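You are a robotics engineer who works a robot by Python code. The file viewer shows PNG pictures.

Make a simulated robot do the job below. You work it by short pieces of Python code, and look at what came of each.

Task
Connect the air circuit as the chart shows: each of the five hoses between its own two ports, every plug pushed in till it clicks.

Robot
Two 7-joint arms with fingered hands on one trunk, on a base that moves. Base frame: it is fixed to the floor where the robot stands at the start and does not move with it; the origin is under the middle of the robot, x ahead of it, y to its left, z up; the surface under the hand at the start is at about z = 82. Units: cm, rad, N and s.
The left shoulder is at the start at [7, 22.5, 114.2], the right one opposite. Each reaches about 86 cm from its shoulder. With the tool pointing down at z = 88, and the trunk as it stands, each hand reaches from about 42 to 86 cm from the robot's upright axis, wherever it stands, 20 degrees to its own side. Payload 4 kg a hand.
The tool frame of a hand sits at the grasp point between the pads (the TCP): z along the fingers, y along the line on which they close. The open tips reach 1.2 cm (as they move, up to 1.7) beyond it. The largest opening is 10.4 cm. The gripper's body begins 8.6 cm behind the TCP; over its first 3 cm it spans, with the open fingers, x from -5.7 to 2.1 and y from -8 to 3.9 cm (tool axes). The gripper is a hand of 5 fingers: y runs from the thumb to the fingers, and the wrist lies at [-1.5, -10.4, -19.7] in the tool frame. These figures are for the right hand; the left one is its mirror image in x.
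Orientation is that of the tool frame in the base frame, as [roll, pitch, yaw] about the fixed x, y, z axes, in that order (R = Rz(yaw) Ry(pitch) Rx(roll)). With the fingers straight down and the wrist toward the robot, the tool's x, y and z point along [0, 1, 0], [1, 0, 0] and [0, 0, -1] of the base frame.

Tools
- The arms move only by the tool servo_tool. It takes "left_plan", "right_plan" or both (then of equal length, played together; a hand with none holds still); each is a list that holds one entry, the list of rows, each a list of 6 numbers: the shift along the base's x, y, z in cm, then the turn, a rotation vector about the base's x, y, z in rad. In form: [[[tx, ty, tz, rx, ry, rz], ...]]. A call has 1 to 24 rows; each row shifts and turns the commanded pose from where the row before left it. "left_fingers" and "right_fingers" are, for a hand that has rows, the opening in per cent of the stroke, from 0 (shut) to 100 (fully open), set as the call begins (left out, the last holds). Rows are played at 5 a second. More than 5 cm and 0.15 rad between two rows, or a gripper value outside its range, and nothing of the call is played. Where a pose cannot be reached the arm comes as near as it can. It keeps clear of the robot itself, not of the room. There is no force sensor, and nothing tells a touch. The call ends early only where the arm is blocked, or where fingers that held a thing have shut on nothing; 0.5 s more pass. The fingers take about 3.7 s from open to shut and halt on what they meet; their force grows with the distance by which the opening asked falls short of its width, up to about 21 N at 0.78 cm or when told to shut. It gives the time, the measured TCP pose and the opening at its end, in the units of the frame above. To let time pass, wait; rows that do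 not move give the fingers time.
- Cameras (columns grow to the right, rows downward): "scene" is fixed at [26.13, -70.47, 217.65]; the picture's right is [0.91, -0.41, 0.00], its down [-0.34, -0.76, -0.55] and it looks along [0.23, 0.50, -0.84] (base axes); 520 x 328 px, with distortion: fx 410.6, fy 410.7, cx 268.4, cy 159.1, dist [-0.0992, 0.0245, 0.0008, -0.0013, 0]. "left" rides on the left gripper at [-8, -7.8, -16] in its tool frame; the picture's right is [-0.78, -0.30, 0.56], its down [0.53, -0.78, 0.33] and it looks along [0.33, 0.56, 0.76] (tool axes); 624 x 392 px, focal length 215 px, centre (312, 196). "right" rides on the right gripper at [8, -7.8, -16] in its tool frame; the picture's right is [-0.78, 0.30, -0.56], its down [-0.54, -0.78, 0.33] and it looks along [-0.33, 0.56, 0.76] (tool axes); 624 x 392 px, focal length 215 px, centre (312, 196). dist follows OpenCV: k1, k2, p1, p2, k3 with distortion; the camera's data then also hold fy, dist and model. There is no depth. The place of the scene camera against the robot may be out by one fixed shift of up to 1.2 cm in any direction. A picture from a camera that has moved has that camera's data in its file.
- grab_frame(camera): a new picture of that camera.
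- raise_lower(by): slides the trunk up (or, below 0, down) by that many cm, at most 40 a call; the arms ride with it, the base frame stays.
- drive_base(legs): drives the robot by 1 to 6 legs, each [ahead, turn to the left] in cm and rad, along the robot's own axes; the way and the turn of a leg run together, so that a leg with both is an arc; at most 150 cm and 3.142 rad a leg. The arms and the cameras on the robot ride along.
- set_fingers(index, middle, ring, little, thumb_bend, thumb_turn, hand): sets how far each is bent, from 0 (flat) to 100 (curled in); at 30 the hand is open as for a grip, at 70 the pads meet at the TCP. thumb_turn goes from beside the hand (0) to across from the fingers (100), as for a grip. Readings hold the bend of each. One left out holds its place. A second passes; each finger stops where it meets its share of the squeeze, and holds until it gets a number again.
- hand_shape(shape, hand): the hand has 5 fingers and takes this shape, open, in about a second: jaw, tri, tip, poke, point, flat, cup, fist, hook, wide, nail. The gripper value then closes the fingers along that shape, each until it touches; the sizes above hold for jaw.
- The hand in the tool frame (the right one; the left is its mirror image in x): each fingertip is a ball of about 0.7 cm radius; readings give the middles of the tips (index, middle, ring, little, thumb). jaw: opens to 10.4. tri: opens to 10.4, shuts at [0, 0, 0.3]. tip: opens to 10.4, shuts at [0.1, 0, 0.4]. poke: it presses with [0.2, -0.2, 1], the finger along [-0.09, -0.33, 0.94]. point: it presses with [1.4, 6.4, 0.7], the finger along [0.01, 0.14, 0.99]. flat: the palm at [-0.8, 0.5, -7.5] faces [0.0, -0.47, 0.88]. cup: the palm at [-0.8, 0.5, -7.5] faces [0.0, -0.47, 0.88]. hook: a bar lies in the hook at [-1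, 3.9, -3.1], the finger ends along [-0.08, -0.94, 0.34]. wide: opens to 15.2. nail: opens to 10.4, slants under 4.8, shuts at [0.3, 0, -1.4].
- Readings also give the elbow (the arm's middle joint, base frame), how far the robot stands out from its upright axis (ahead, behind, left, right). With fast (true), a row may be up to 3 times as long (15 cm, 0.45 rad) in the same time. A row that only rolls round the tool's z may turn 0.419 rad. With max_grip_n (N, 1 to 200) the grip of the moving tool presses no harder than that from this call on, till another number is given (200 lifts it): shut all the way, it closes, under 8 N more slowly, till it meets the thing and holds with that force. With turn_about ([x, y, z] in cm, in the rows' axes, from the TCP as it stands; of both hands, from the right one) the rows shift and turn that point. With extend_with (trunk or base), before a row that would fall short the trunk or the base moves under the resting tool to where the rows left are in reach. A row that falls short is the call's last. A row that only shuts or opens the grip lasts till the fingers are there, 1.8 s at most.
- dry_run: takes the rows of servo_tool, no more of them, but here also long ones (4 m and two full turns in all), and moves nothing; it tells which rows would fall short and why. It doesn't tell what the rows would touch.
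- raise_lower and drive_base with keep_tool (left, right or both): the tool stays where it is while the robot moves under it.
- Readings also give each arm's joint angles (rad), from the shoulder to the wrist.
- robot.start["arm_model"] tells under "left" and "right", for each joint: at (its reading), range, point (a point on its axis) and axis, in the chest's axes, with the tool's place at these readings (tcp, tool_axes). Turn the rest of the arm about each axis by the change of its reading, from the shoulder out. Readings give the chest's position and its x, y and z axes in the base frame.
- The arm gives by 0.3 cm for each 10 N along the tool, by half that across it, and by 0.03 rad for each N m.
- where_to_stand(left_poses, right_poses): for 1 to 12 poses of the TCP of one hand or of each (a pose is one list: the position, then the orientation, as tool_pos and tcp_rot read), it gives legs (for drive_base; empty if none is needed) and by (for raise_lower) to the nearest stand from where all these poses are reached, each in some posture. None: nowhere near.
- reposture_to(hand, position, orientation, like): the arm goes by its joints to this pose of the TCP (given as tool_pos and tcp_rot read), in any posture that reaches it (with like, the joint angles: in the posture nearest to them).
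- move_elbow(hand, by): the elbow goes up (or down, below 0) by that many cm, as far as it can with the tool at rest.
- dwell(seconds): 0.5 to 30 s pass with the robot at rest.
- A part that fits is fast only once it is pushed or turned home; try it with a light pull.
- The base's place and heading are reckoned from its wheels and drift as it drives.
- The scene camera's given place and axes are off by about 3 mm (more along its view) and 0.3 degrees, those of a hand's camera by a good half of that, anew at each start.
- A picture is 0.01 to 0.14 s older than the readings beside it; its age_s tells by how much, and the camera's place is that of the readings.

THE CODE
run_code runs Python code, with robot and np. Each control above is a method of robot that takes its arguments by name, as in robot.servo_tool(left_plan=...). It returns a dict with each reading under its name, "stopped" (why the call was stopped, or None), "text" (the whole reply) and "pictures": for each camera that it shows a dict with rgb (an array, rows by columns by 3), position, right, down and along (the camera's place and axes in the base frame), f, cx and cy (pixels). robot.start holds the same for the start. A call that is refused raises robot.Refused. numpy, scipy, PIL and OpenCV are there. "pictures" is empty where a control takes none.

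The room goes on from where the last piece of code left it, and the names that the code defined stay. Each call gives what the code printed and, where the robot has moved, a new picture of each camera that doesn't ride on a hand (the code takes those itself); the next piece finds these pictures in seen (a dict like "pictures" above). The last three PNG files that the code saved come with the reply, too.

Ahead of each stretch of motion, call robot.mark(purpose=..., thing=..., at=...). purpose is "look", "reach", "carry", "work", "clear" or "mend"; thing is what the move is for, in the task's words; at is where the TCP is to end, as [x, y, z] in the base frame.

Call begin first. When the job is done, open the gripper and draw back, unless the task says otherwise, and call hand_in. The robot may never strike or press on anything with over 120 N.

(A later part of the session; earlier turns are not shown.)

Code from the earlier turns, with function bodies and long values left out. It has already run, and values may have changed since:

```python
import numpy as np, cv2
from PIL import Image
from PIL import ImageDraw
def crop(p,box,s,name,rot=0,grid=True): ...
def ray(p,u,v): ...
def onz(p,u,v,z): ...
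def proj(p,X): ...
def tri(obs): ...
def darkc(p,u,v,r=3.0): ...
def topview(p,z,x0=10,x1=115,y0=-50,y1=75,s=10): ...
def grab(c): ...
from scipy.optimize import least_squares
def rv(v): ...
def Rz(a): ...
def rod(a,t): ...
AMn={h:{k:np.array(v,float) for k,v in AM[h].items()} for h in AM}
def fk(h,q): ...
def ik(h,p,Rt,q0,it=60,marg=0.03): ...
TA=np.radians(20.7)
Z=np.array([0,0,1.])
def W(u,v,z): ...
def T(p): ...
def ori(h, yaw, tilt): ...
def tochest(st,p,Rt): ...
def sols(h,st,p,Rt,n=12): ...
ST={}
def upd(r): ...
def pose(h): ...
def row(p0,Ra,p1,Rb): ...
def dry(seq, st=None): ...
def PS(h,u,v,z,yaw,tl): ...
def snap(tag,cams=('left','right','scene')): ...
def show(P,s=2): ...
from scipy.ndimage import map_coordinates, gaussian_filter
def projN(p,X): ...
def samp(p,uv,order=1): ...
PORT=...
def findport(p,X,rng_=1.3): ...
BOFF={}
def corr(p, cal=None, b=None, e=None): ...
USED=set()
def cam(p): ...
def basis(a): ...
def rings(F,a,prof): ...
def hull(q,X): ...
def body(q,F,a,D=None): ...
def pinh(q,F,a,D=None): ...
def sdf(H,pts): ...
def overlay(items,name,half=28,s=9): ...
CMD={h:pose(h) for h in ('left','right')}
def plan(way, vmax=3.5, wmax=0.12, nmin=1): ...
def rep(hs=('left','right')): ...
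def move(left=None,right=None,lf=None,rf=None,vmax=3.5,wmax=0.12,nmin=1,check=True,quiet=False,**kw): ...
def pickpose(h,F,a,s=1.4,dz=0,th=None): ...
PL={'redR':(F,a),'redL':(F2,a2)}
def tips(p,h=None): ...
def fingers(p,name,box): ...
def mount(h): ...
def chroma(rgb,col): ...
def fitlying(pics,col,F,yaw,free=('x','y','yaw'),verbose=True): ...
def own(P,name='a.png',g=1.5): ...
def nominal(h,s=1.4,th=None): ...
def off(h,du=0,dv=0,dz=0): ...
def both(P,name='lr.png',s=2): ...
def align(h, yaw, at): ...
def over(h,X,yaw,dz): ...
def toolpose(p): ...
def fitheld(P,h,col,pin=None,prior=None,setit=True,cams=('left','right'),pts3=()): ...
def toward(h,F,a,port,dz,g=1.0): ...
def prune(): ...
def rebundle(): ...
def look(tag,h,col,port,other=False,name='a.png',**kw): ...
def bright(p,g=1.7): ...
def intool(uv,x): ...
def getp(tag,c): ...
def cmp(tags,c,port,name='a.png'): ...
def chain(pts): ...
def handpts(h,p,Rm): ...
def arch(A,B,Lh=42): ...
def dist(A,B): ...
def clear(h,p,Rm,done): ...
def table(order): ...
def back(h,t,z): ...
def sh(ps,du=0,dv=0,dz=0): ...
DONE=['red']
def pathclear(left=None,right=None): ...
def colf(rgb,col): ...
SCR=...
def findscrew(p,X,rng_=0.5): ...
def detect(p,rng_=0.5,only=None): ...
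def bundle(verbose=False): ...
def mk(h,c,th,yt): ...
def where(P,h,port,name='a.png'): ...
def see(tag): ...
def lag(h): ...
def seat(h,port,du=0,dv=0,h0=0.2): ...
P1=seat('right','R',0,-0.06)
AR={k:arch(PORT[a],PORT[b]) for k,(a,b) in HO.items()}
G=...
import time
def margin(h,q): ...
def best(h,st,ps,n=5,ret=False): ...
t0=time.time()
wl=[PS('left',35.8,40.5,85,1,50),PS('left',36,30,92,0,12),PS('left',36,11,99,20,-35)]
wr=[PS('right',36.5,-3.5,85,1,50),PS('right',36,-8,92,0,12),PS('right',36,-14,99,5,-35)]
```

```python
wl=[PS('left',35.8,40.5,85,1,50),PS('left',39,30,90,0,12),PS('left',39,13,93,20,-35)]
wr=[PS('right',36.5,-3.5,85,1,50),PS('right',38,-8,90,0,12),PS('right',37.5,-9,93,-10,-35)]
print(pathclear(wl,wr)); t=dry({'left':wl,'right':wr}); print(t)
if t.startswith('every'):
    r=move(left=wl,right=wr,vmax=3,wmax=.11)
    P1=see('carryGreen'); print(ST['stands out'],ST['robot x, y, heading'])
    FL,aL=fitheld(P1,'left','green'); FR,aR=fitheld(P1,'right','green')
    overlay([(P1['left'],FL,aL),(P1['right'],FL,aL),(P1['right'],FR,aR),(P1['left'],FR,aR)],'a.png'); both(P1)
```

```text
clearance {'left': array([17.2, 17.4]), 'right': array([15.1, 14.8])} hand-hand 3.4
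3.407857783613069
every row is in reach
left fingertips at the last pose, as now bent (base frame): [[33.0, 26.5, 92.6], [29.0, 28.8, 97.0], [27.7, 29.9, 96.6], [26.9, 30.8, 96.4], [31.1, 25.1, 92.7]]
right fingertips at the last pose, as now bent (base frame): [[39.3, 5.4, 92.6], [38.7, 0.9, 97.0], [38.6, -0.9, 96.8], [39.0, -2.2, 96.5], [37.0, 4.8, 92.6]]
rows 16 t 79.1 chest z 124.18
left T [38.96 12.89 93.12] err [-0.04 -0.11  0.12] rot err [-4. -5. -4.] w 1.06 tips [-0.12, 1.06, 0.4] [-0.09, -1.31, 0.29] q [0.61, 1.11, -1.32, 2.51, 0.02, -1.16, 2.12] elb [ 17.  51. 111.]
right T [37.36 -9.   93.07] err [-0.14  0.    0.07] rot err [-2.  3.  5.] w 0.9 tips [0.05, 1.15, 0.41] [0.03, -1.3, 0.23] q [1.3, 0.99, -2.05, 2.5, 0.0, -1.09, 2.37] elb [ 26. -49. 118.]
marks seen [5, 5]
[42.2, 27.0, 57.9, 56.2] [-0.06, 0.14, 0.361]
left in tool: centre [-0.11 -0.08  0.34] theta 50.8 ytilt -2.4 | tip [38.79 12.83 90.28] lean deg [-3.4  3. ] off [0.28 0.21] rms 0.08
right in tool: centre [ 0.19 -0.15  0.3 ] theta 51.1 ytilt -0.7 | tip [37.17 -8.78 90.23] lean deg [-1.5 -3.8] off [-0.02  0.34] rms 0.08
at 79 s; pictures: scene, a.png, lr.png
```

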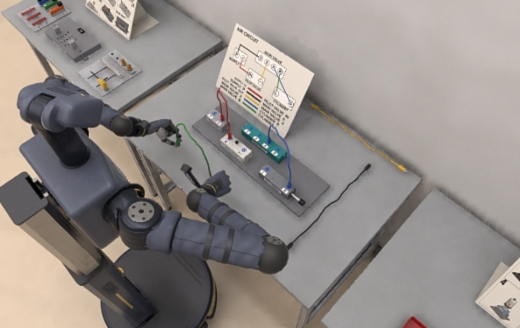

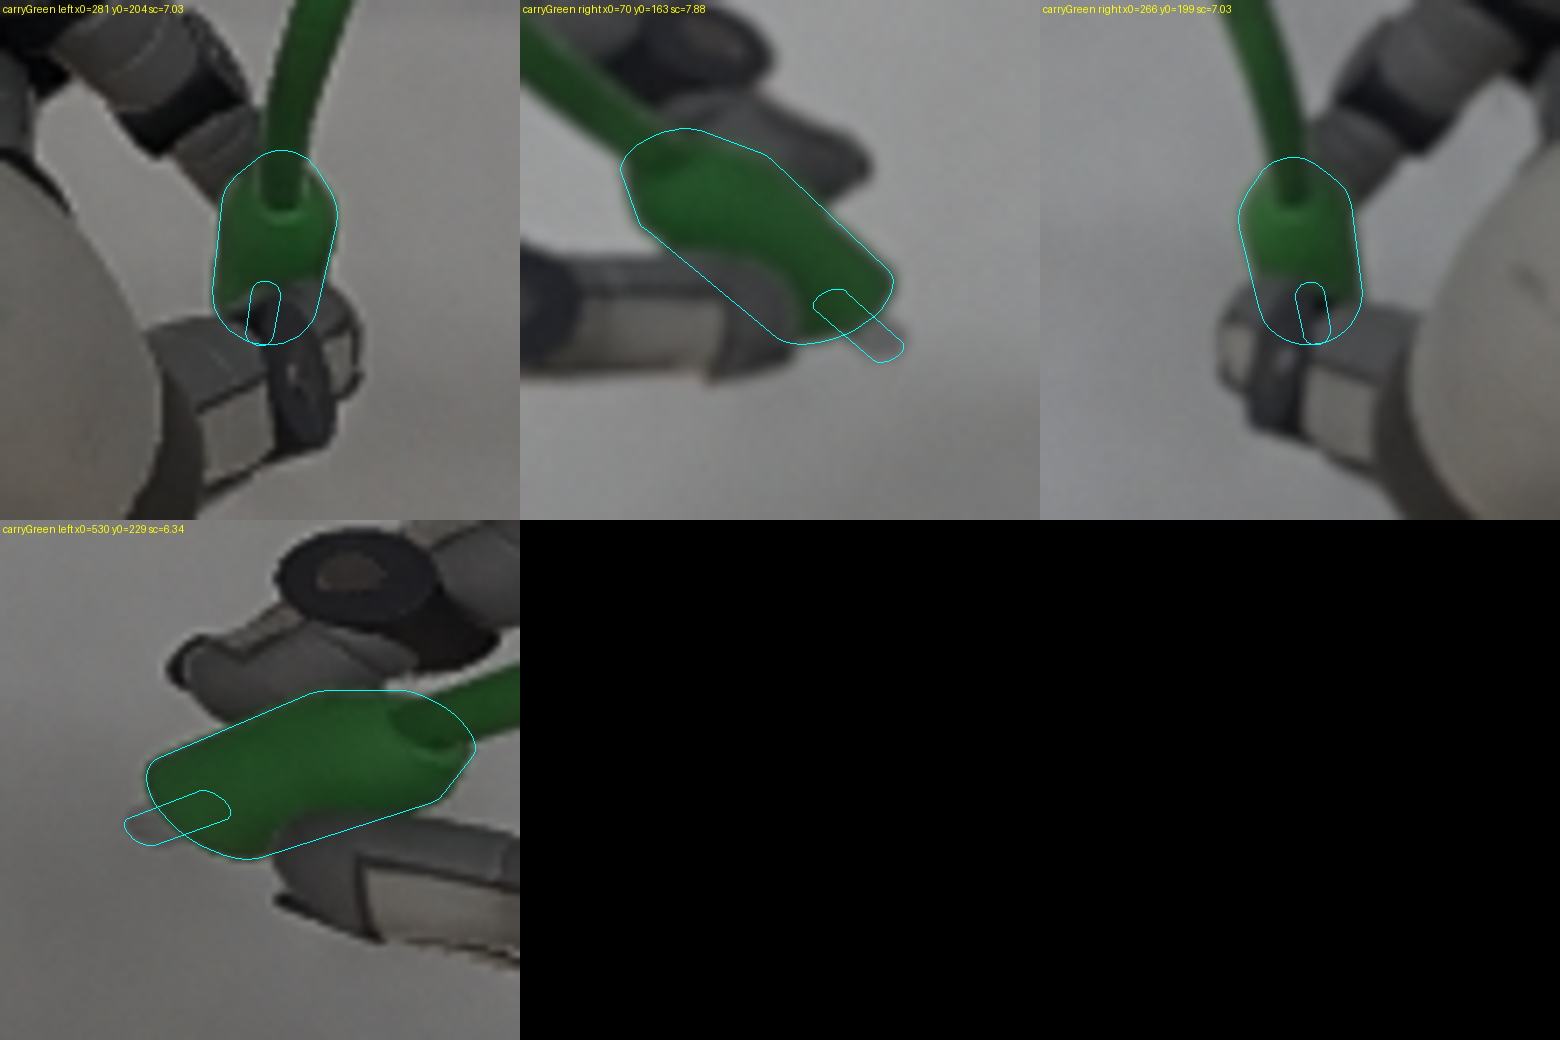

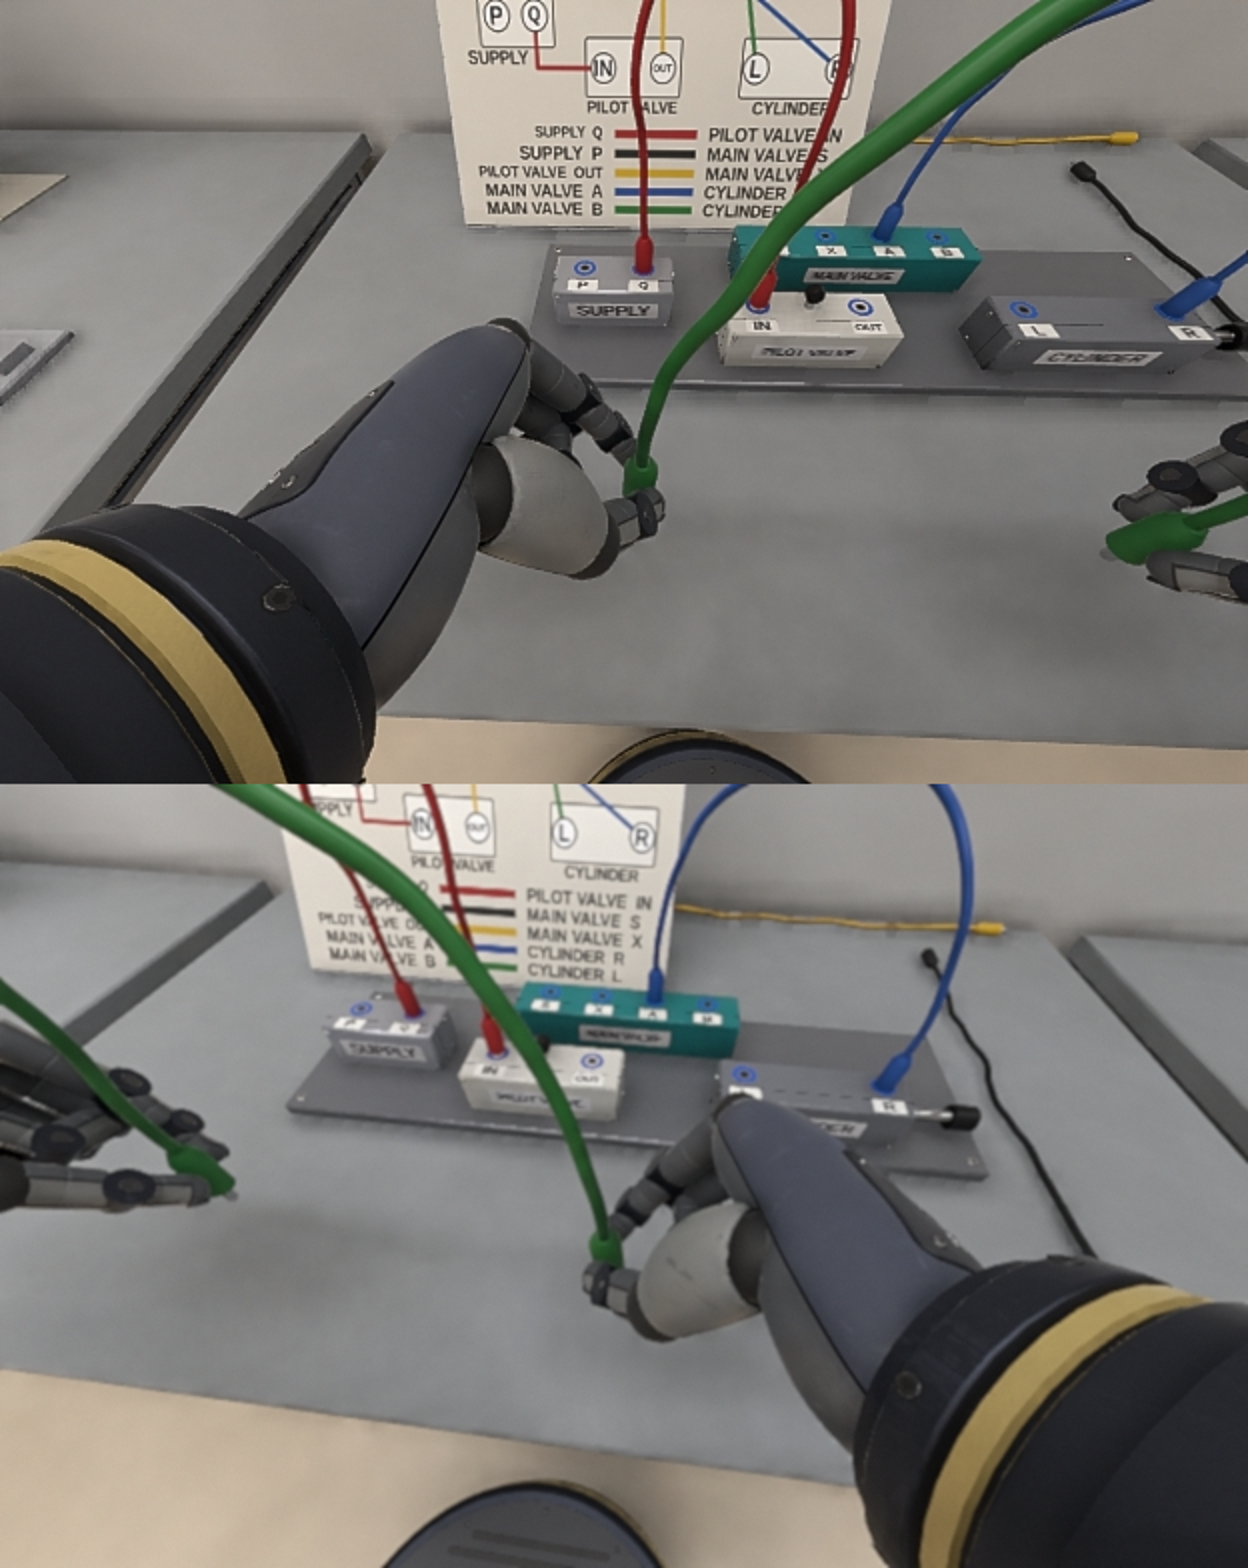

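```python
def simlegs(legs,n=12):
    u,v,hd=0,0.15,0; out=[]
    for a,t in legs:
        for i in range(n):
            u+=a/n*np.cos(hd+t/n/2); v+=a/n*np.sin(hd+t/n/2); hd+=t/n; out.append((u,v,hd))
    return out
f=lambda x:np.array(simlegs([[2,x[0]],[x[1],0],[2,np.radians(15)-x[0]]])[-1][:2])-[11,-22]
x=least_squares(f,[-1.2,21]).x; legs=[[2,round(x[0],3)],[round(x[1],1),0],[2,round(np.radians(15)-x[0],3)]]; legs=[[float(a),float(b)] for a,b in legs]; print(legs)
def armpts(h):
    cp=np.array(ST['chest position']); C=np.array(ST['chest axes']).T; pts=fk(h,ST[h+'_joint angles'])[2]@C.T+cp
    return np.vstack([np.array(chain([(pts[1],7),(pts[3],6),(pts[5],4.5)])),handpts(h,*pose(h))])
A=np.vstack([armpts('left'),armpts('right')])+[0,0,8,0]; soft=np.concatenate([np.c_[AR[c],np.full(len(AR[c]),.3)] for c in DONE])
cl=[dist(np.c_[A[:,:3]@Rz(hd).T+W(u,v,0),A[:,3]],soft) for u,v,hd in simlegs(legs)]; print(np.round(cl,1))
assert min(cl)>2
r=upd(robot.raise_lower(by=8)); print(r['stopped'])
r=upd(robot.drive_base(legs=legs)); print(r['stopped'],T(r['robot x, y, heading'][:2]+[0]),np.degrees(r['robot x, y, heading'][2]-TA))
CMD={h:pose(h) for h in CMD}; rep()
BOFF[1]=np.zeros(3); BASE=2
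P1=snap('st2'); both(P1)
```

```text
[[2.0, -1.202], [21.7, 0.0], [2.0, 1.464]]
[14.4 11.8 10.5 10.2 10.3 11.9 14.8 12.6  9.4  6.8  5.6  6.5  7.   7.8  8.7  9.8 10.4  9.5  8.7  8.   7.4  7.1  6.9  7.   7.3  9.   7.   5.3  4.1
  4.   4.   6.6  7.8  6.6  5.4  5.1]
None
None [ 10.947 -22.15    0.   ] 15.281749534215699
left T [ 45.27   0.61 101.09] err [0. 0. 0.] rot err [0. 0. 0.] w 1.06 tips [-0.12, 1.06, 0.4] [-0.09, -1.31, 0.29] q [0.62, 1.11, -1.33, 2.51, 0.03, -1.17, 2.12] elb [ 14.  31. 119.]
right T [ 49.67 -20.84 100.95] err [0. 0. 0.] rot err [0. 0. 0.] w 0.89 tips [0.12, 1.2, 0.41] [0.03, -1.3, 0.23] q [1.31, 0.99, -2.06, 2.5, 0.0, -1.09, 2.38] elb [ 49. -63. 126.]
at 89 s; pictures: scene, lr.png
```

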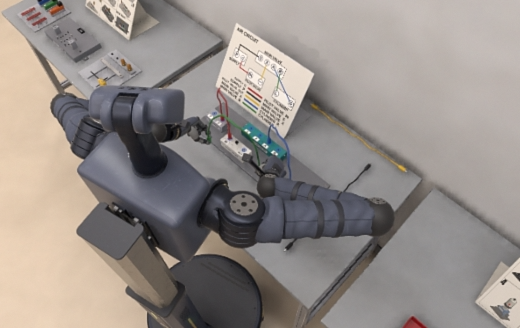

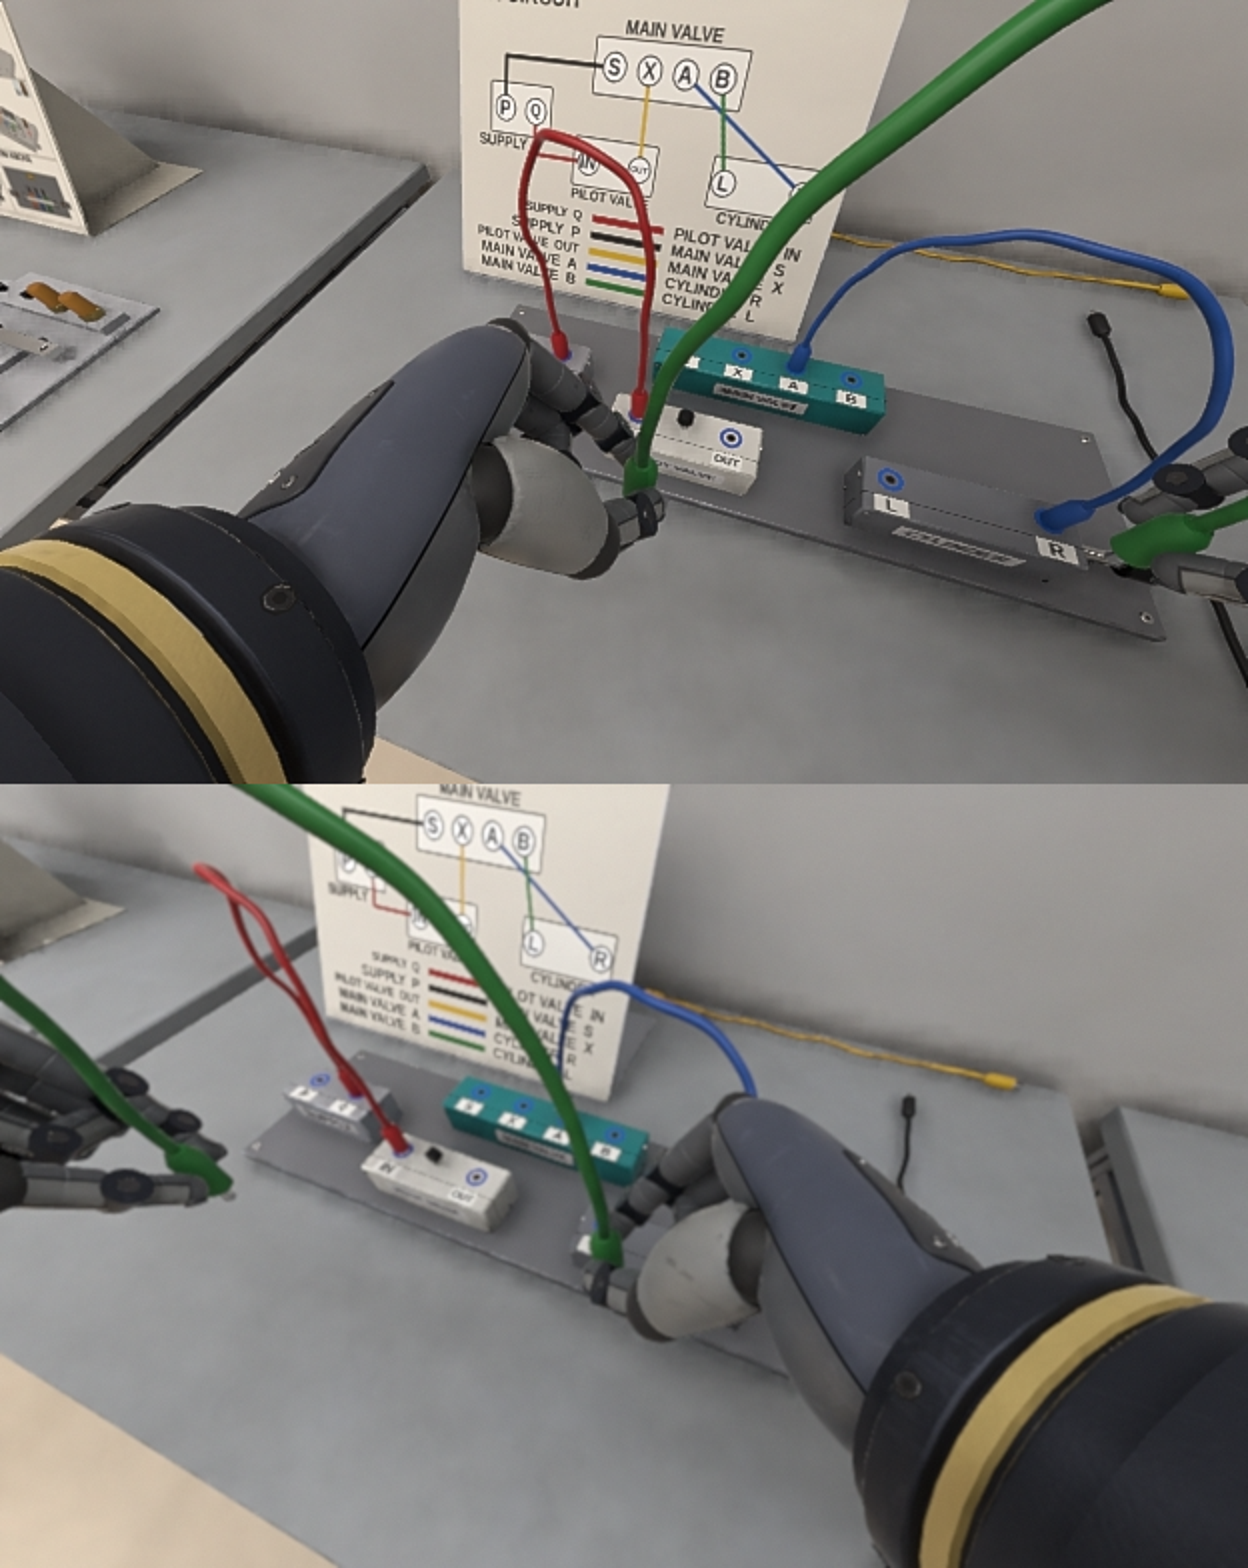

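```python
def reloc(P,rng_=1.8):
    A=[];B=[]
    for c in ('left','right'):
        q=cam(P[c])
        for k,X in PORT.items():
            if k in USED or k in SCR: continue
            f=findport(q,X,rng_)
            if f: A.append(X); B.append(onz(q,*f[0],X[2])); print(c,k,T(B[-1]-X).round(2))
    A,B=np.array(A),np.array(B); c0=A.mean(0)
    b=least_squares(lambda b:np.r_[((A-c0)@Rz(b[2]).T+c0+[b[0],b[1],0]-B)[:,:2].ravel()/.1,b[2]/.01],[0,0,0],loss='soft_l1').x
    t=c0-Rz(b[2])@c0+[b[0],b[1],0]; print('shift',b)
    for k in PORT: PORT[k]=Rz(b[2])@PORT[k]+t
    for k in PL: PL[k]=(Rz(b[2])@PL[k][0]+t,Rz(b[2])@PL[k][1])
    for k in AR: AR[k]=AR[k]@Rz(b[2]).T+t
    for k in BOFF:
        o=BOFF[k]; tt=Rz(b[2])@[o[0],o[1],0]+t; BOFF[k]=np.array([tt[0],tt[1],o[2]+b[2]])
    for c in ('left','right'): detect(P[c])
    rebundle(); bundle(); print(BOFF)
reloc(P1)
from scipy.ndimage import distance_transform_edt
def fitarch(col,pics,X=None,fixed=(0,-1),name='a.png',Lh=42,thr=0.3):
    X=AR[col].copy() if X is None else X; n=len(X); ds=Lh/(n-1); D=[]
    for p in pics:
        m=chroma(p['rgb'],col)>thr if col!='black' else p['rgb'].max(2)<50
        D.append((cam(p),gaussian_filter(distance_transform_edt(~m)-distance_transform_edt(m)*.5+2,.7)))
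    X0=X.copy()
    def res(x):
        Y=x.reshape(-1,3); out=[(np.linalg.norm(np.diff(Y,axis=0),axis=1)-ds)*12,(Y[2:]-2*Y[1:-1]+Y[:-2]).ravel()*5,(Y[list(fixed)]-X0[list(fixed)]).ravel()*10]
        for q,d in D:
            uv=projN(q,Y); ins=(uv[:,0]>0)&(uv[:,0]<d.shape[1]-1)&(uv[:,1]>0)&(uv[:,1]<d.shape[0]-1)
            out.append(np.clip(map_coordinates(d,[uv[:,1],uv[:,0]],order=1,mode='nearest'),0,None)*ins*.35)
        return np.concatenate(out)
    Y=least_squares(res,X.ravel(),loss='soft_l1',max_nfev=60).x.reshape(-1,3)
    ims=[]
    for p in pics:
        im=p['rgb'].copy()
        for u,v in projN(cam(p),Y): cv2.circle(im,(int(round(u)),int(round(v))),1,(0,255,255),-1)
        ims.append(cv2.copyMakeBorder(im,0,392-im.shape[0],0,624-im.shape[1],0))
    Image.fromarray(np.hstack(ims[:2])).save(name); return Y
for c in ('red','blue'):
    AR[c]=fitarch(c,[P1['left'],P1['right'],getp('hoverGreen','scene')],name=c+'.png',thr=.3 if c=='red' else .25); print(c,(AR[c]@Rz(TA))[::4].round(1).tolist())
```

```text
left X [0.45 0.2  0.  ]
left B [0.46 0.19 0.  ]
left OUT [0.41 0.17 0.  ]
left L [0.45 0.15 0.  ]
right P [0.46 0.02 0.  ]
right S [0.54 0.08 0.  ]
right X [0.53 0.07 0.  ]
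right B [0.55 0.07 0.  ]
right OUT [0.52 0.07 0.  ]
shift [ 0.415  0.278 -0.   ]
st2 left ['X', 'B', 'OUT', 'L', 's1', 's4'] rms 0.34 [ 0.04 -0.01 -0.04] [ 0.2 -0.1 -0.5]
st2 right ['P', 'S', 'X', 'B', 'OUT'] rms 0.25 [-0.04  0.01 -0.  ] [0.5 1.1 0.9]
cal {'left': [0.0, -0.25, 0.12, 0.4, 0.3, -0.1], 'right': [0.08, 0.08, -0.3, -5.4, -1.0, -0.3]} P [60.97 17.91 87.25] R [ 57.47 -27.66  87.25]
{0: array([ 0.369,  0.198, -0.003]), 1: array([0.4  , 0.132, 0.003])}
red [[61.2, 12.9, 90.3], [61.6, 13.6, 96.2], [61.3, 13.9, 102.2], [60.1, 11.0, 107.3], [58.1, 5.7, 107.3], [56.8, 3.5, 102.2], [56.6, 3.5, 96.3], [57.0, 3.8, 90.3]]
blue [[66.5, -8.5, 90.2], [66.4, -8.9, 96.2], [64.9, -10.9, 101.5], [62.0, -14.4, 105.3], [60.1, -19.6, 106.3], [59.8, -24.4, 103.1], [58.7, -27.1, 98.0], [57.5, -27.7, 91.9]]
at 89 s; pictures: red.png, blue.png
```

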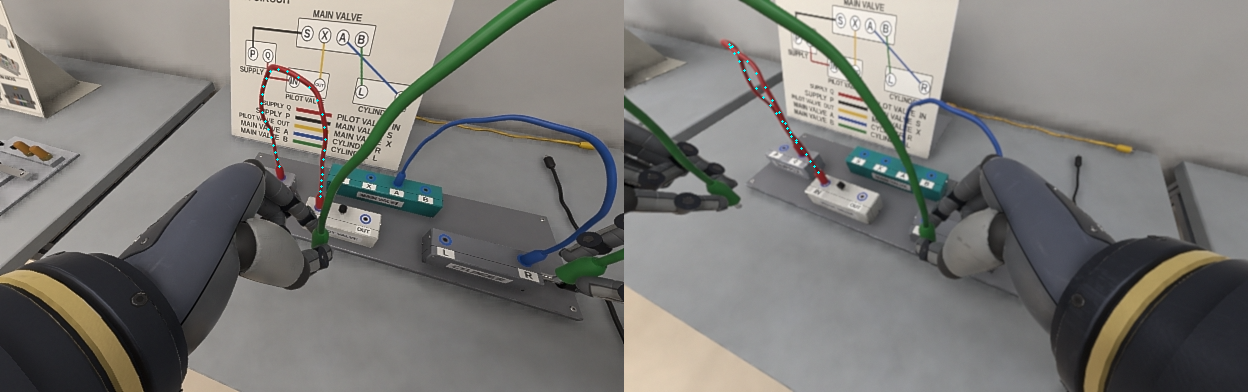

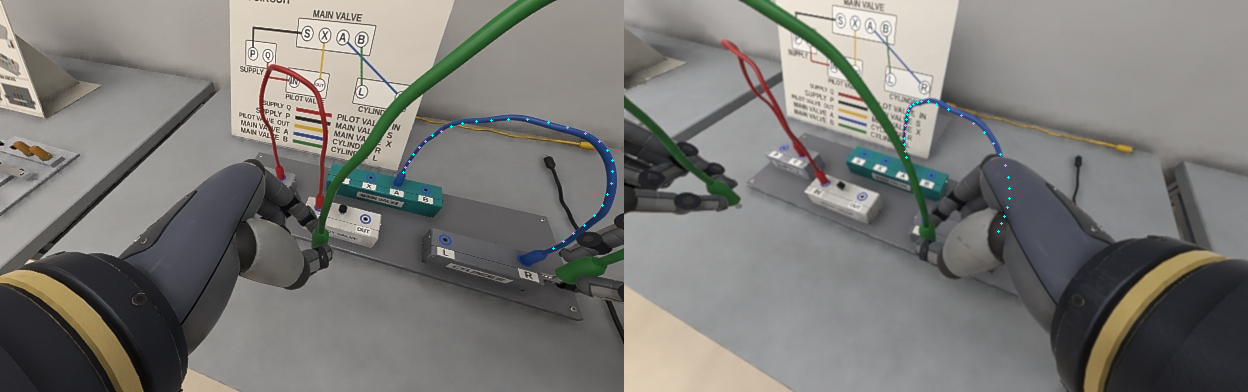

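```python
def hoseclear(wl,wr):
    rows=plan({'left':wl,'right':wr},3,0.12); cur=dict(CMD); out=[]
    soft=np.concatenate([np.c_[AR[c],np.full(len(AR[c]),.3)] for c in DONE])
    for i in range(len(rows['left'])):
        for h,v in rows.items(): cur[h]=(cur[h][0]+v[i][:3],rv(v[i][3:])@cur[h][1])
        A=arch(cur['left'][0]-1.7*Z,cur['right'][0]-1.7*Z); out.append(dist(np.c_[A,np.full(len(A),.3)],soft))
    print('hose clearance',np.round(out,1))
for y in (45,55,65): print(y,clear('right',*over('right','B',y,-1.4),DONE),clear('right',*over('right','B',y,2),DONE))
wl=[PS('left',47.5,-5,102,35,-38),PS('left',50,-10,102,35,-39),PS('left',52,-12,101,35,-39),PS('left',53,-13,97.5,35,-39),PS('left',53.5,-13.5,96,35,-39)]
wr=[PS('right',52,-28.5,103,22,-38),PS('right',60,-32,103,45,-39),PS('right',68,-26,101,57,-39),over('right',PORT['B']+W(.7,-2,0),57,4.5),over('right','B',57,1.3)]
pathclear(wl,wr); hoseclear(wl,wr); print(dry({'left':wl+[over('left','L',45,2),over('left','L',45,-2.3)],'right':wr+[over('right','B',57,-2.3)]*2}))
```

```text
45 (np.float64(2.5), np.float64(1.7)) (np.float64(3.1), np.float64(3.0))
55 (np.float64(2.2), np.float64(3.0)) (np.float64(2.8), np.float64(2.6))
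65 (np.float64(1.9), np.float64(2.5)) (np.float64(2.6), np.float64(2.3))
clearance {'left': array([11.2,  8.3]), 'right': array([2.4, 2.6])} hand-hand 10.2
hose clearance [9.6 8.9 8.2 6.9 5.9 5.9 6.5 6.5 6.8 7.7 7.9 7.8 6.9 5.4 4.1 3.6]
every row is in reach
left fingertips at the last pose, as now bent (base frame): [[60.0, 5.8, 87.6], [55.0, 6.4, 91.8], [53.4, 6.9, 91.3], [52.2, 7.4, 91.0], [58.9, 3.6, 87.6]]
right fingertips at the last pose, as now bent (base frame): [[67.3, 12.1, 87.6], [71.6, 9.6, 91.9], [73.2, 9.1, 91.4], [74.4, 8.6, 91.1], [66.9, 9.6, 87.6]]
at 89 s; pictures: scene
```

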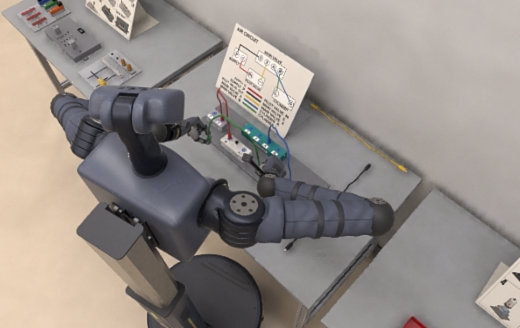

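```python
robot.mark(purpose="carry",thing="green hose plug to main valve B",at=wr[-1][0].round(1).tolist())
r=move(left=wl,right=wr,vmax=3,wmax=.11)
P1,FR,aR=look('nearB','right','green','B'); both(P1)
```

```text
rows 17 t 93.1 chest z 131.89
left T [ 53.49 -13.49  95.96] err [-0.01  0.01 -0.04] rot err [-1.  3.  3.] w 0.83 tips [-0.1, 1.15, 0.55] [-0.15, -1.17, 0.33] q [0.63, 0.52, -1.41, 2.13, -0.12, -1.31, 2.13] elb [ 25.  20. 108.]
right T [ 66.95 -13.65  91.44] err [ 0.06 -0.1   0.07] rot err [-1.  3.  0.] w 1.06 tips [0.12, 1.2, 0.41] [-0.04, -1.22, 0.19] q [1.13, 0.56, -1.65, 1.11, 2.41, -0.71, -0.57] elb [ 53. -50. 119.]
ports seen [6, 2]
right in tool: centre [0.16 0.01 0.28] theta 52.2 ytilt -3.1 | tip [ 66.45 -13.52  88.65] lean deg [-2.3 -1.4] off [0.31 0.16] rms 0.12
tip - port [-0.04 -0.05  1.39] face - port [ 0.01 -0.02  2.59] tcp seen [ 66.81 -13.62  91.46]
at 94 s; pictures: scene, a.png, lr.png
```

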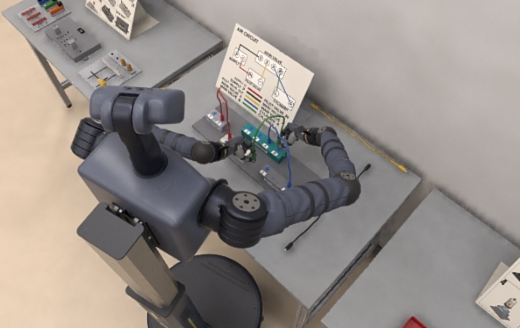

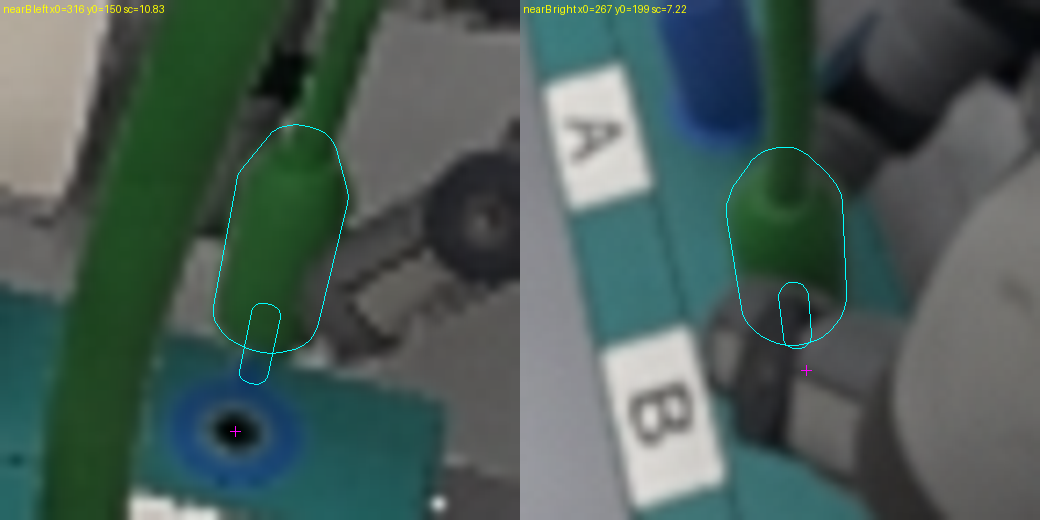

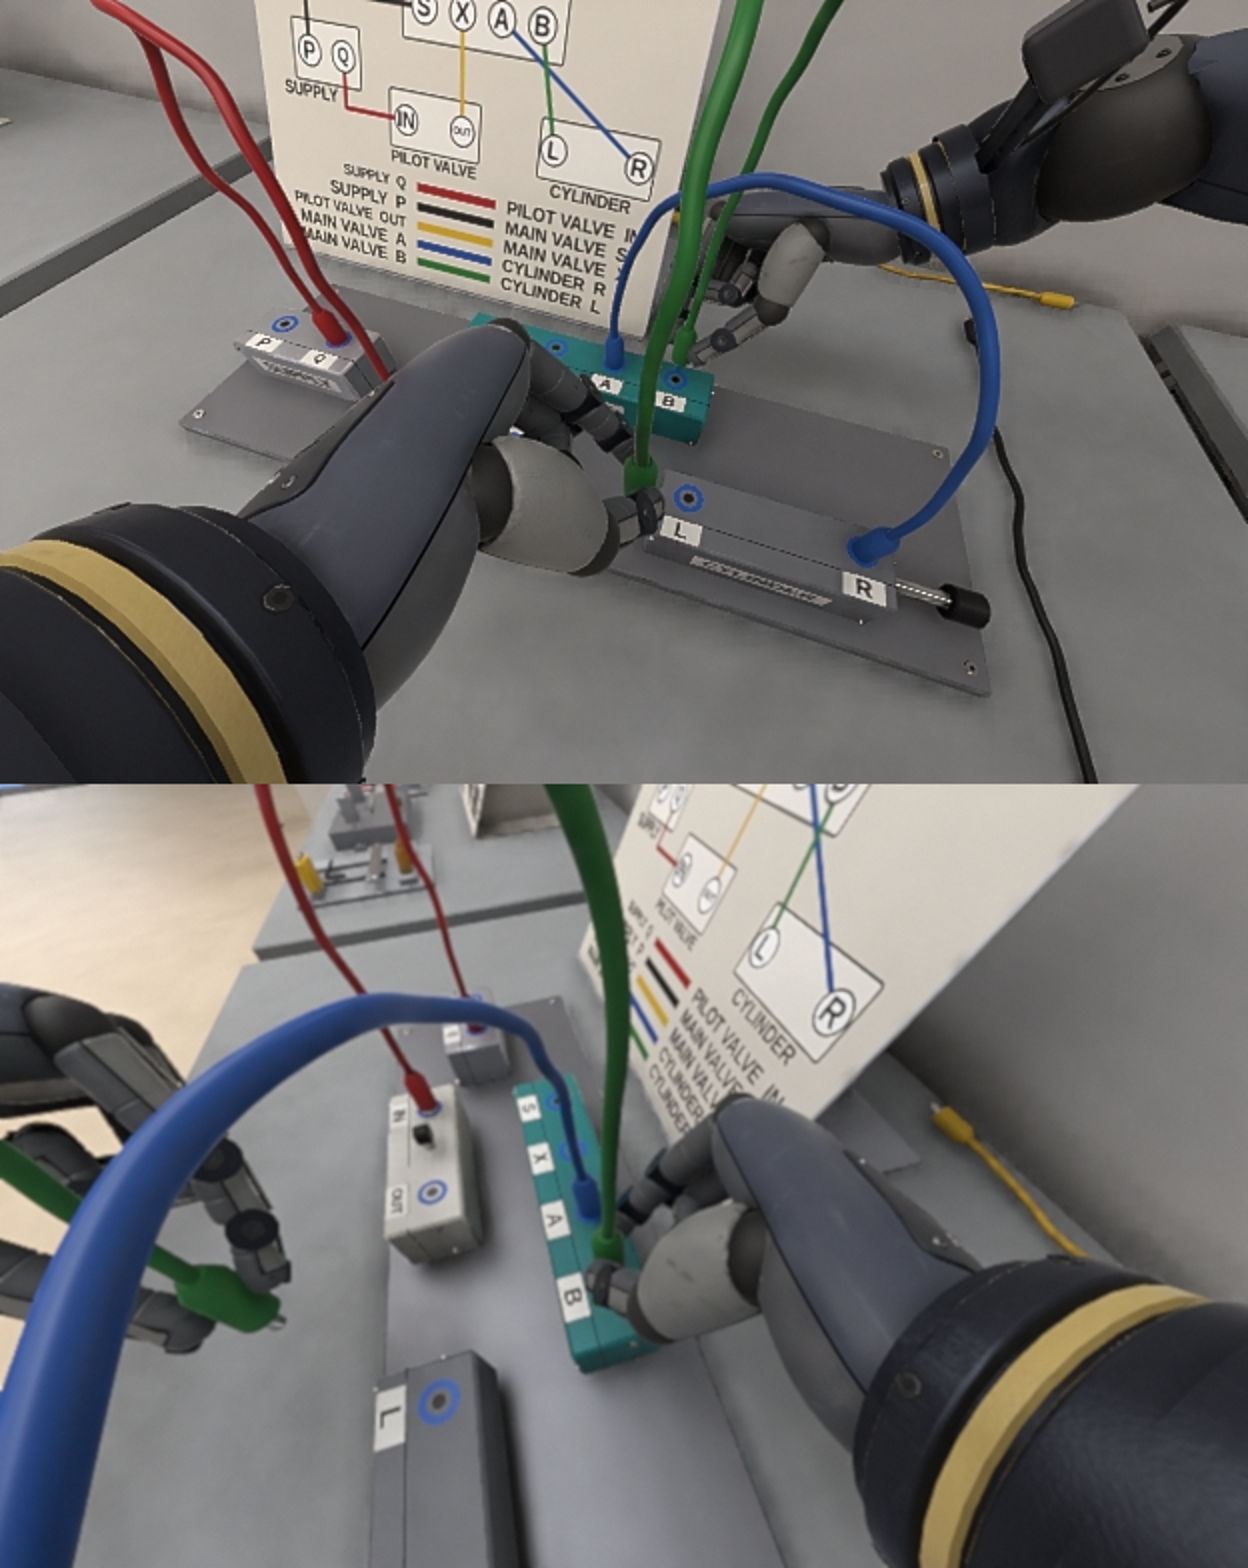

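```python
fitheld(P1,'left','green')
USED.add('B')
robot.mark(purpose="work",thing="green hose plug into main valve B",at=(PORT['B']+[0,0,1.5]).round(1).tolist())
r=move(right=toward('right',FR,aR,'B',0.2,g=.5),vmax=0.6)
P1=see('nearB2'); FR,aR=where(P1,'right','B','c.png')
e=T(FR+1.2*aR-PORT['B'])
if np.hypot(*e[:2])<0.2: P1=seat('right','B',-.7*e[0],-.7*e[1],h0=e[2])
```

```text
left in tool: centre [-0.13 -0.08  0.35] theta 51.7 ytilt -0.9 | tip [ 53.51 -13.75  93.1 ] lean deg [-0.4 -1.1] off [0.05 0.06] rms 0.11
rows 3 t 94.7 chest z 131.88
right T [ 66.98 -13.8   90.28] err [ 0.11 -0.27  0.09] rot err [3. 6. 2.] w 0.95 tips [0.12, 1.2, 0.41] [0.01, -1.22, 0.27] q [1.09, 0.55, -1.62, 1.09, 2.42, -0.7, -0.62] elb [ 53. -50. 118.]
marks seen [5, 2]
tip-port [0.01 0.08 0.2 ] lean [-1.3 -0.5]
rows 5 t 96.6 chest z 132.01
right T [ 66.9  -13.72  89.31] err [ 0.03 -0.14  0.42] rot err [-2. -4. -1.] w 0.87 tips [0.29, 1.26, 0.5] [0.14, -1.08, 0.18] q [1.07, 0.53, -1.61, 1.05, 2.41, -0.7, -0.65] elb [ 53. -50. 118.]
marks seen [5, 1]
tip-port [ 0.17 -0.   -0.64] lean [-0.9 -0.5]
rows 4 t 98.9 chest z 131.97
right T [ 67.04 -13.7   88.69] err [ 0.18 -0.12  0.95] rot err [ 7. -6. -2.] w 0.79 tips [0.18, 1.15, 0.41] [0.33, -1.11, 0.13] q [1.06, 0.52, -1.62, 1.02, 2.45, -0.7, -0.69] elb [ 53. -49. 117.]
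marks seen [6, 1]
tip-port [ 0.18  0.02 -1.41] lean [-0.7 -0.3]
rows 5 t 100.9 chest z 131.98
right T [ 66.73 -13.65  89.22] err [-0.13 -0.07 -0.17] rot err [-6. -1. -1.] w 0.65 tips [0.17, 1.06, 0.39] [-0.05, -1.22, 0.17] q [1.08, 0.54, -1.63, 1.07, 2.42, -0.69, -0.65] elb [ 53. -50. 118.]
marks seen [5, 2]
tip-port [-0.21  0.13 -1.39] lean [-1.2 -0.9]
at 101 s; pictures: scene, c.png, a.png, b.png
```

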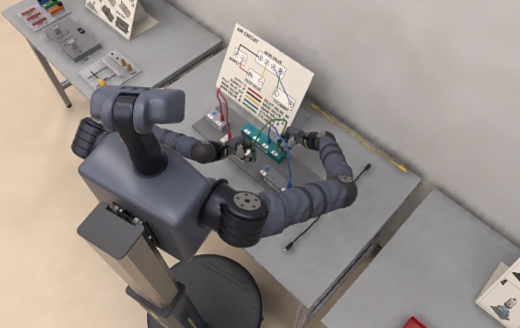

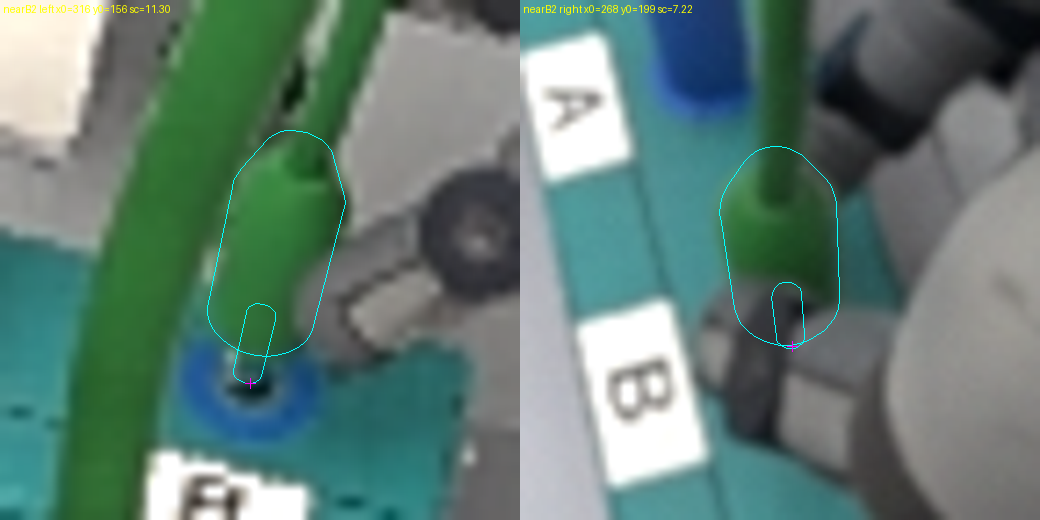

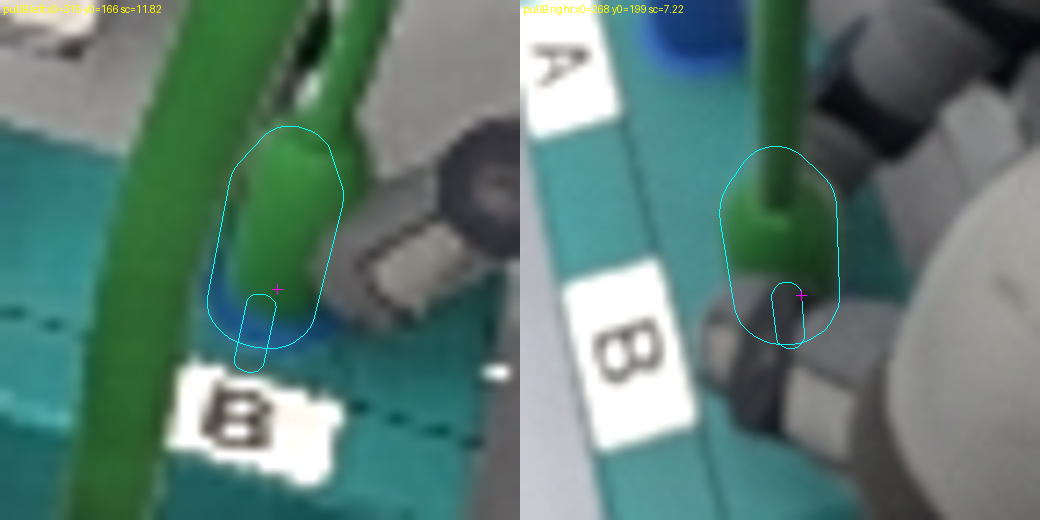

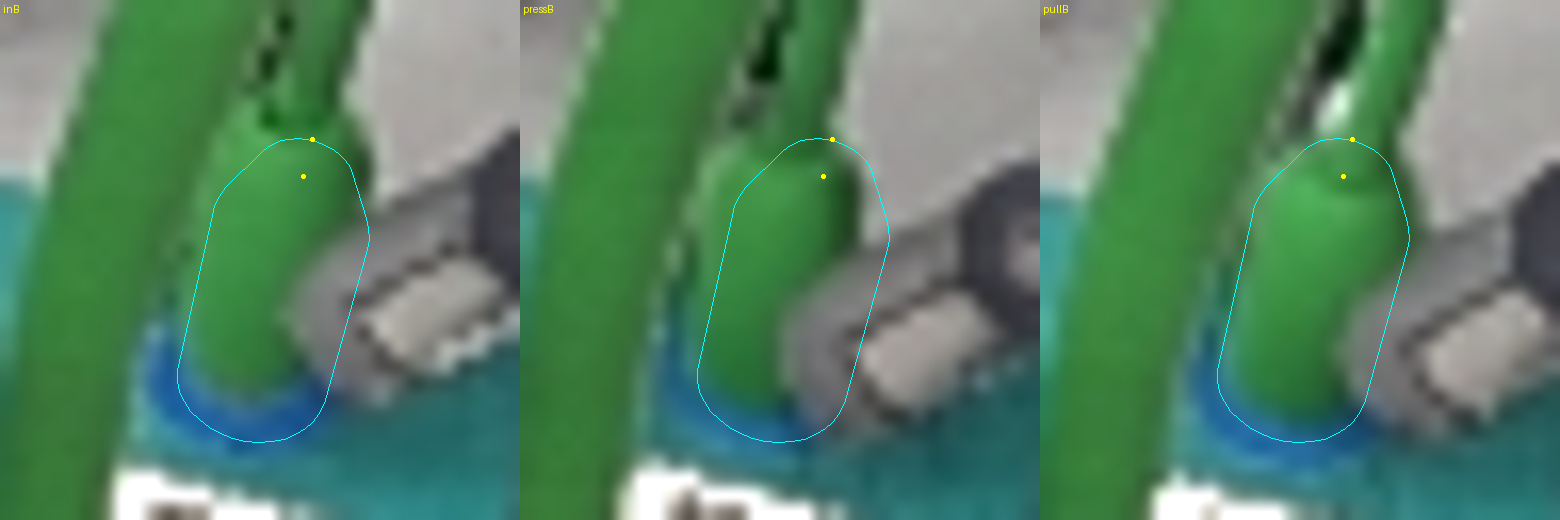

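```python
def cmp(tags,c,port,name='a.png',gray=False):
    out=Image.new('RGB',(520*len(tags),1040))
    for i,t in enumerate(tags):
        q=cam(getp(t,c)); ce=projN(q,PORT[port]+1.5*Z); d=(PORT[port]-q['position'])@q['along']; hf=2.6*215/d; x0,y0=ce[0]-hf,ce[1]-hf; sc=520/(2*hf)
        im=cv2.warpAffine(bright(getp(t,c))['rgb'],np.array([[sc,0,-x0*sc],[0,sc,-y0*sc]]),(520,520),flags=cv2.INTER_CUBIC)
        g=cv2.cvtColor(im,cv2.COLOR_RGB2GRAY).astype(float); lo,hi=np.percentile(g[120:460,170:350],[1,90]); g=np.clip((g-lo)/(hi-lo)*200,0,255).astype('u1')
        for j,a in enumerate((im,np.dstack([g]*3))):
            I=Image.fromarray(a); dr=ImageDraw.Draw(I); tf=lambda H:[tuple(v) for v in (np.vstack([H,H[:1]])-[x0,y0])*sc]
            for s_,r_ in ((0,.72),(3,.45),(0,1.0)): dr.line(tf(projN(q,rings(PORT[port],-Z,[(s_,r_)]))),fill=(0,255,255) if r_<1 else (255,255,0))
            dr.text((3,3),t,fill=(255,255,0)); out.paste(I,(520*i,520*j))
    out.save(name)
cmp(['inB','pressB','pullB'],'left','B')
```

```text
at 101 s; pictures: a.png
```

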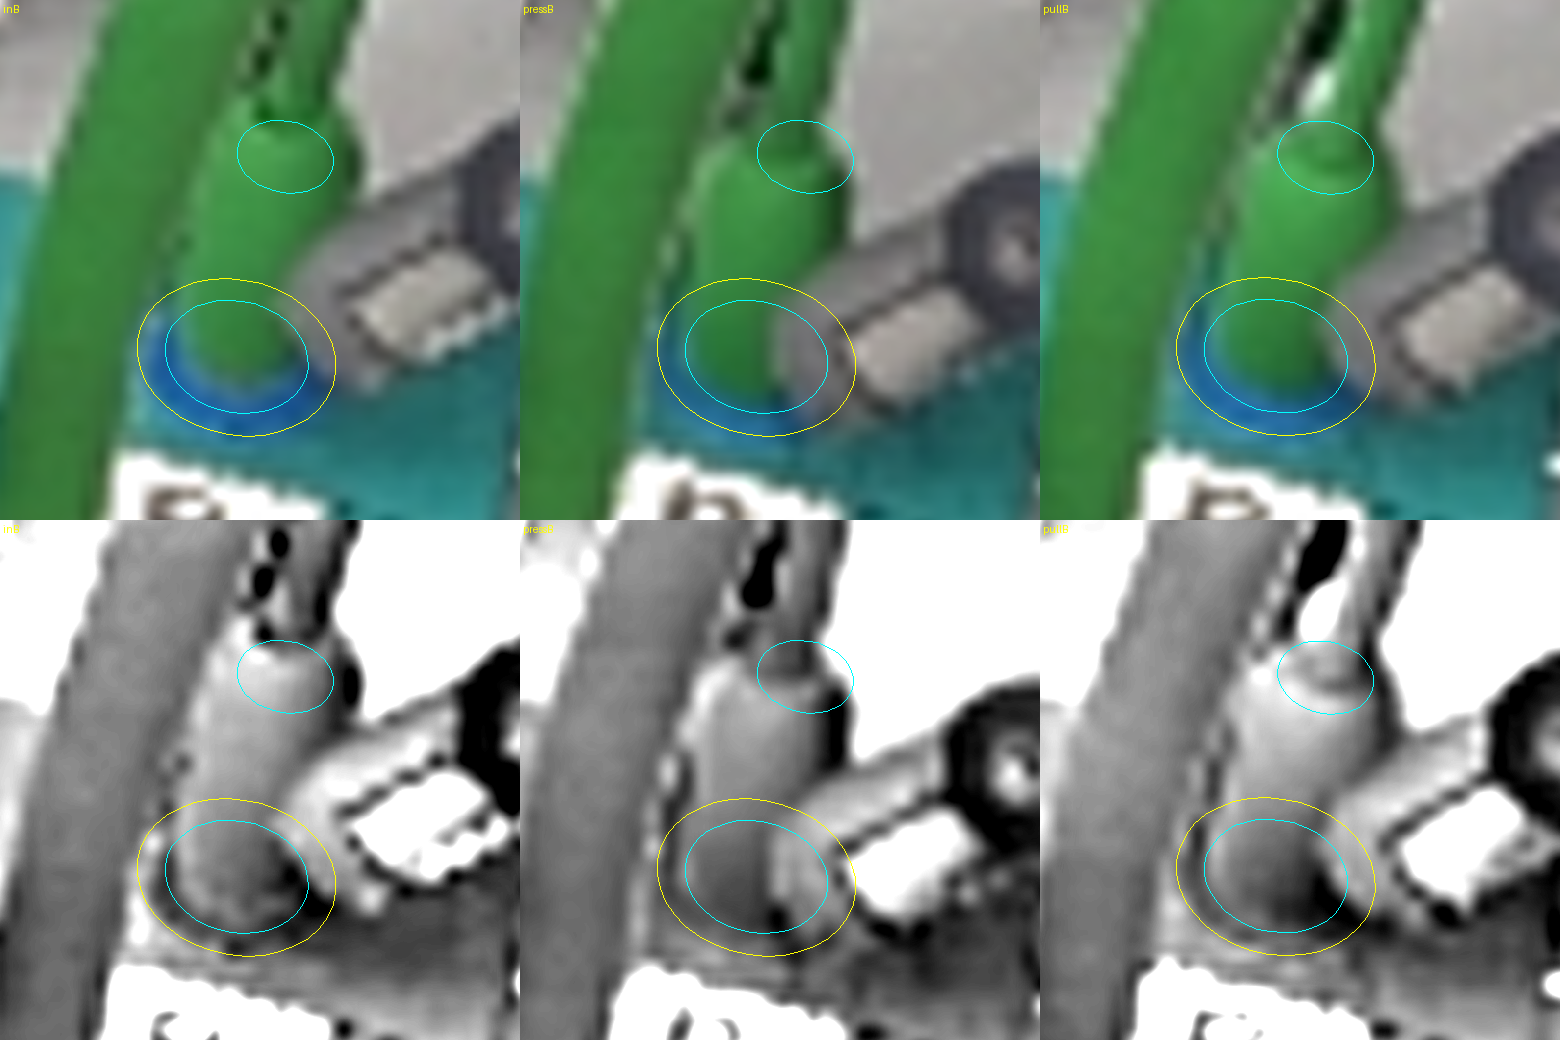

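```python
r=move(right=off('right',0,0,0.35),vmax=0.4)
P1=see('pullB2'); cmp(['pressB','pullB','pullB2'],'left','B')
```

```text
rows 1 t 104.0 chest z 131.97
right T [ 66.78 -13.78  89.96] err [-0.09 -0.2   0.22] rot err [-5. -1.  0.] w 0.99 tips [0.1, 1.11, 0.39] [0.56, -1.16, 0.23] q [1.09, 0.55, -1.63, 1.08, 2.42, -0.69, -0.63] elb [ 53. -50. 119.]
marks seen [5, 2]
at 105 s; pictures: scene, a.png
```

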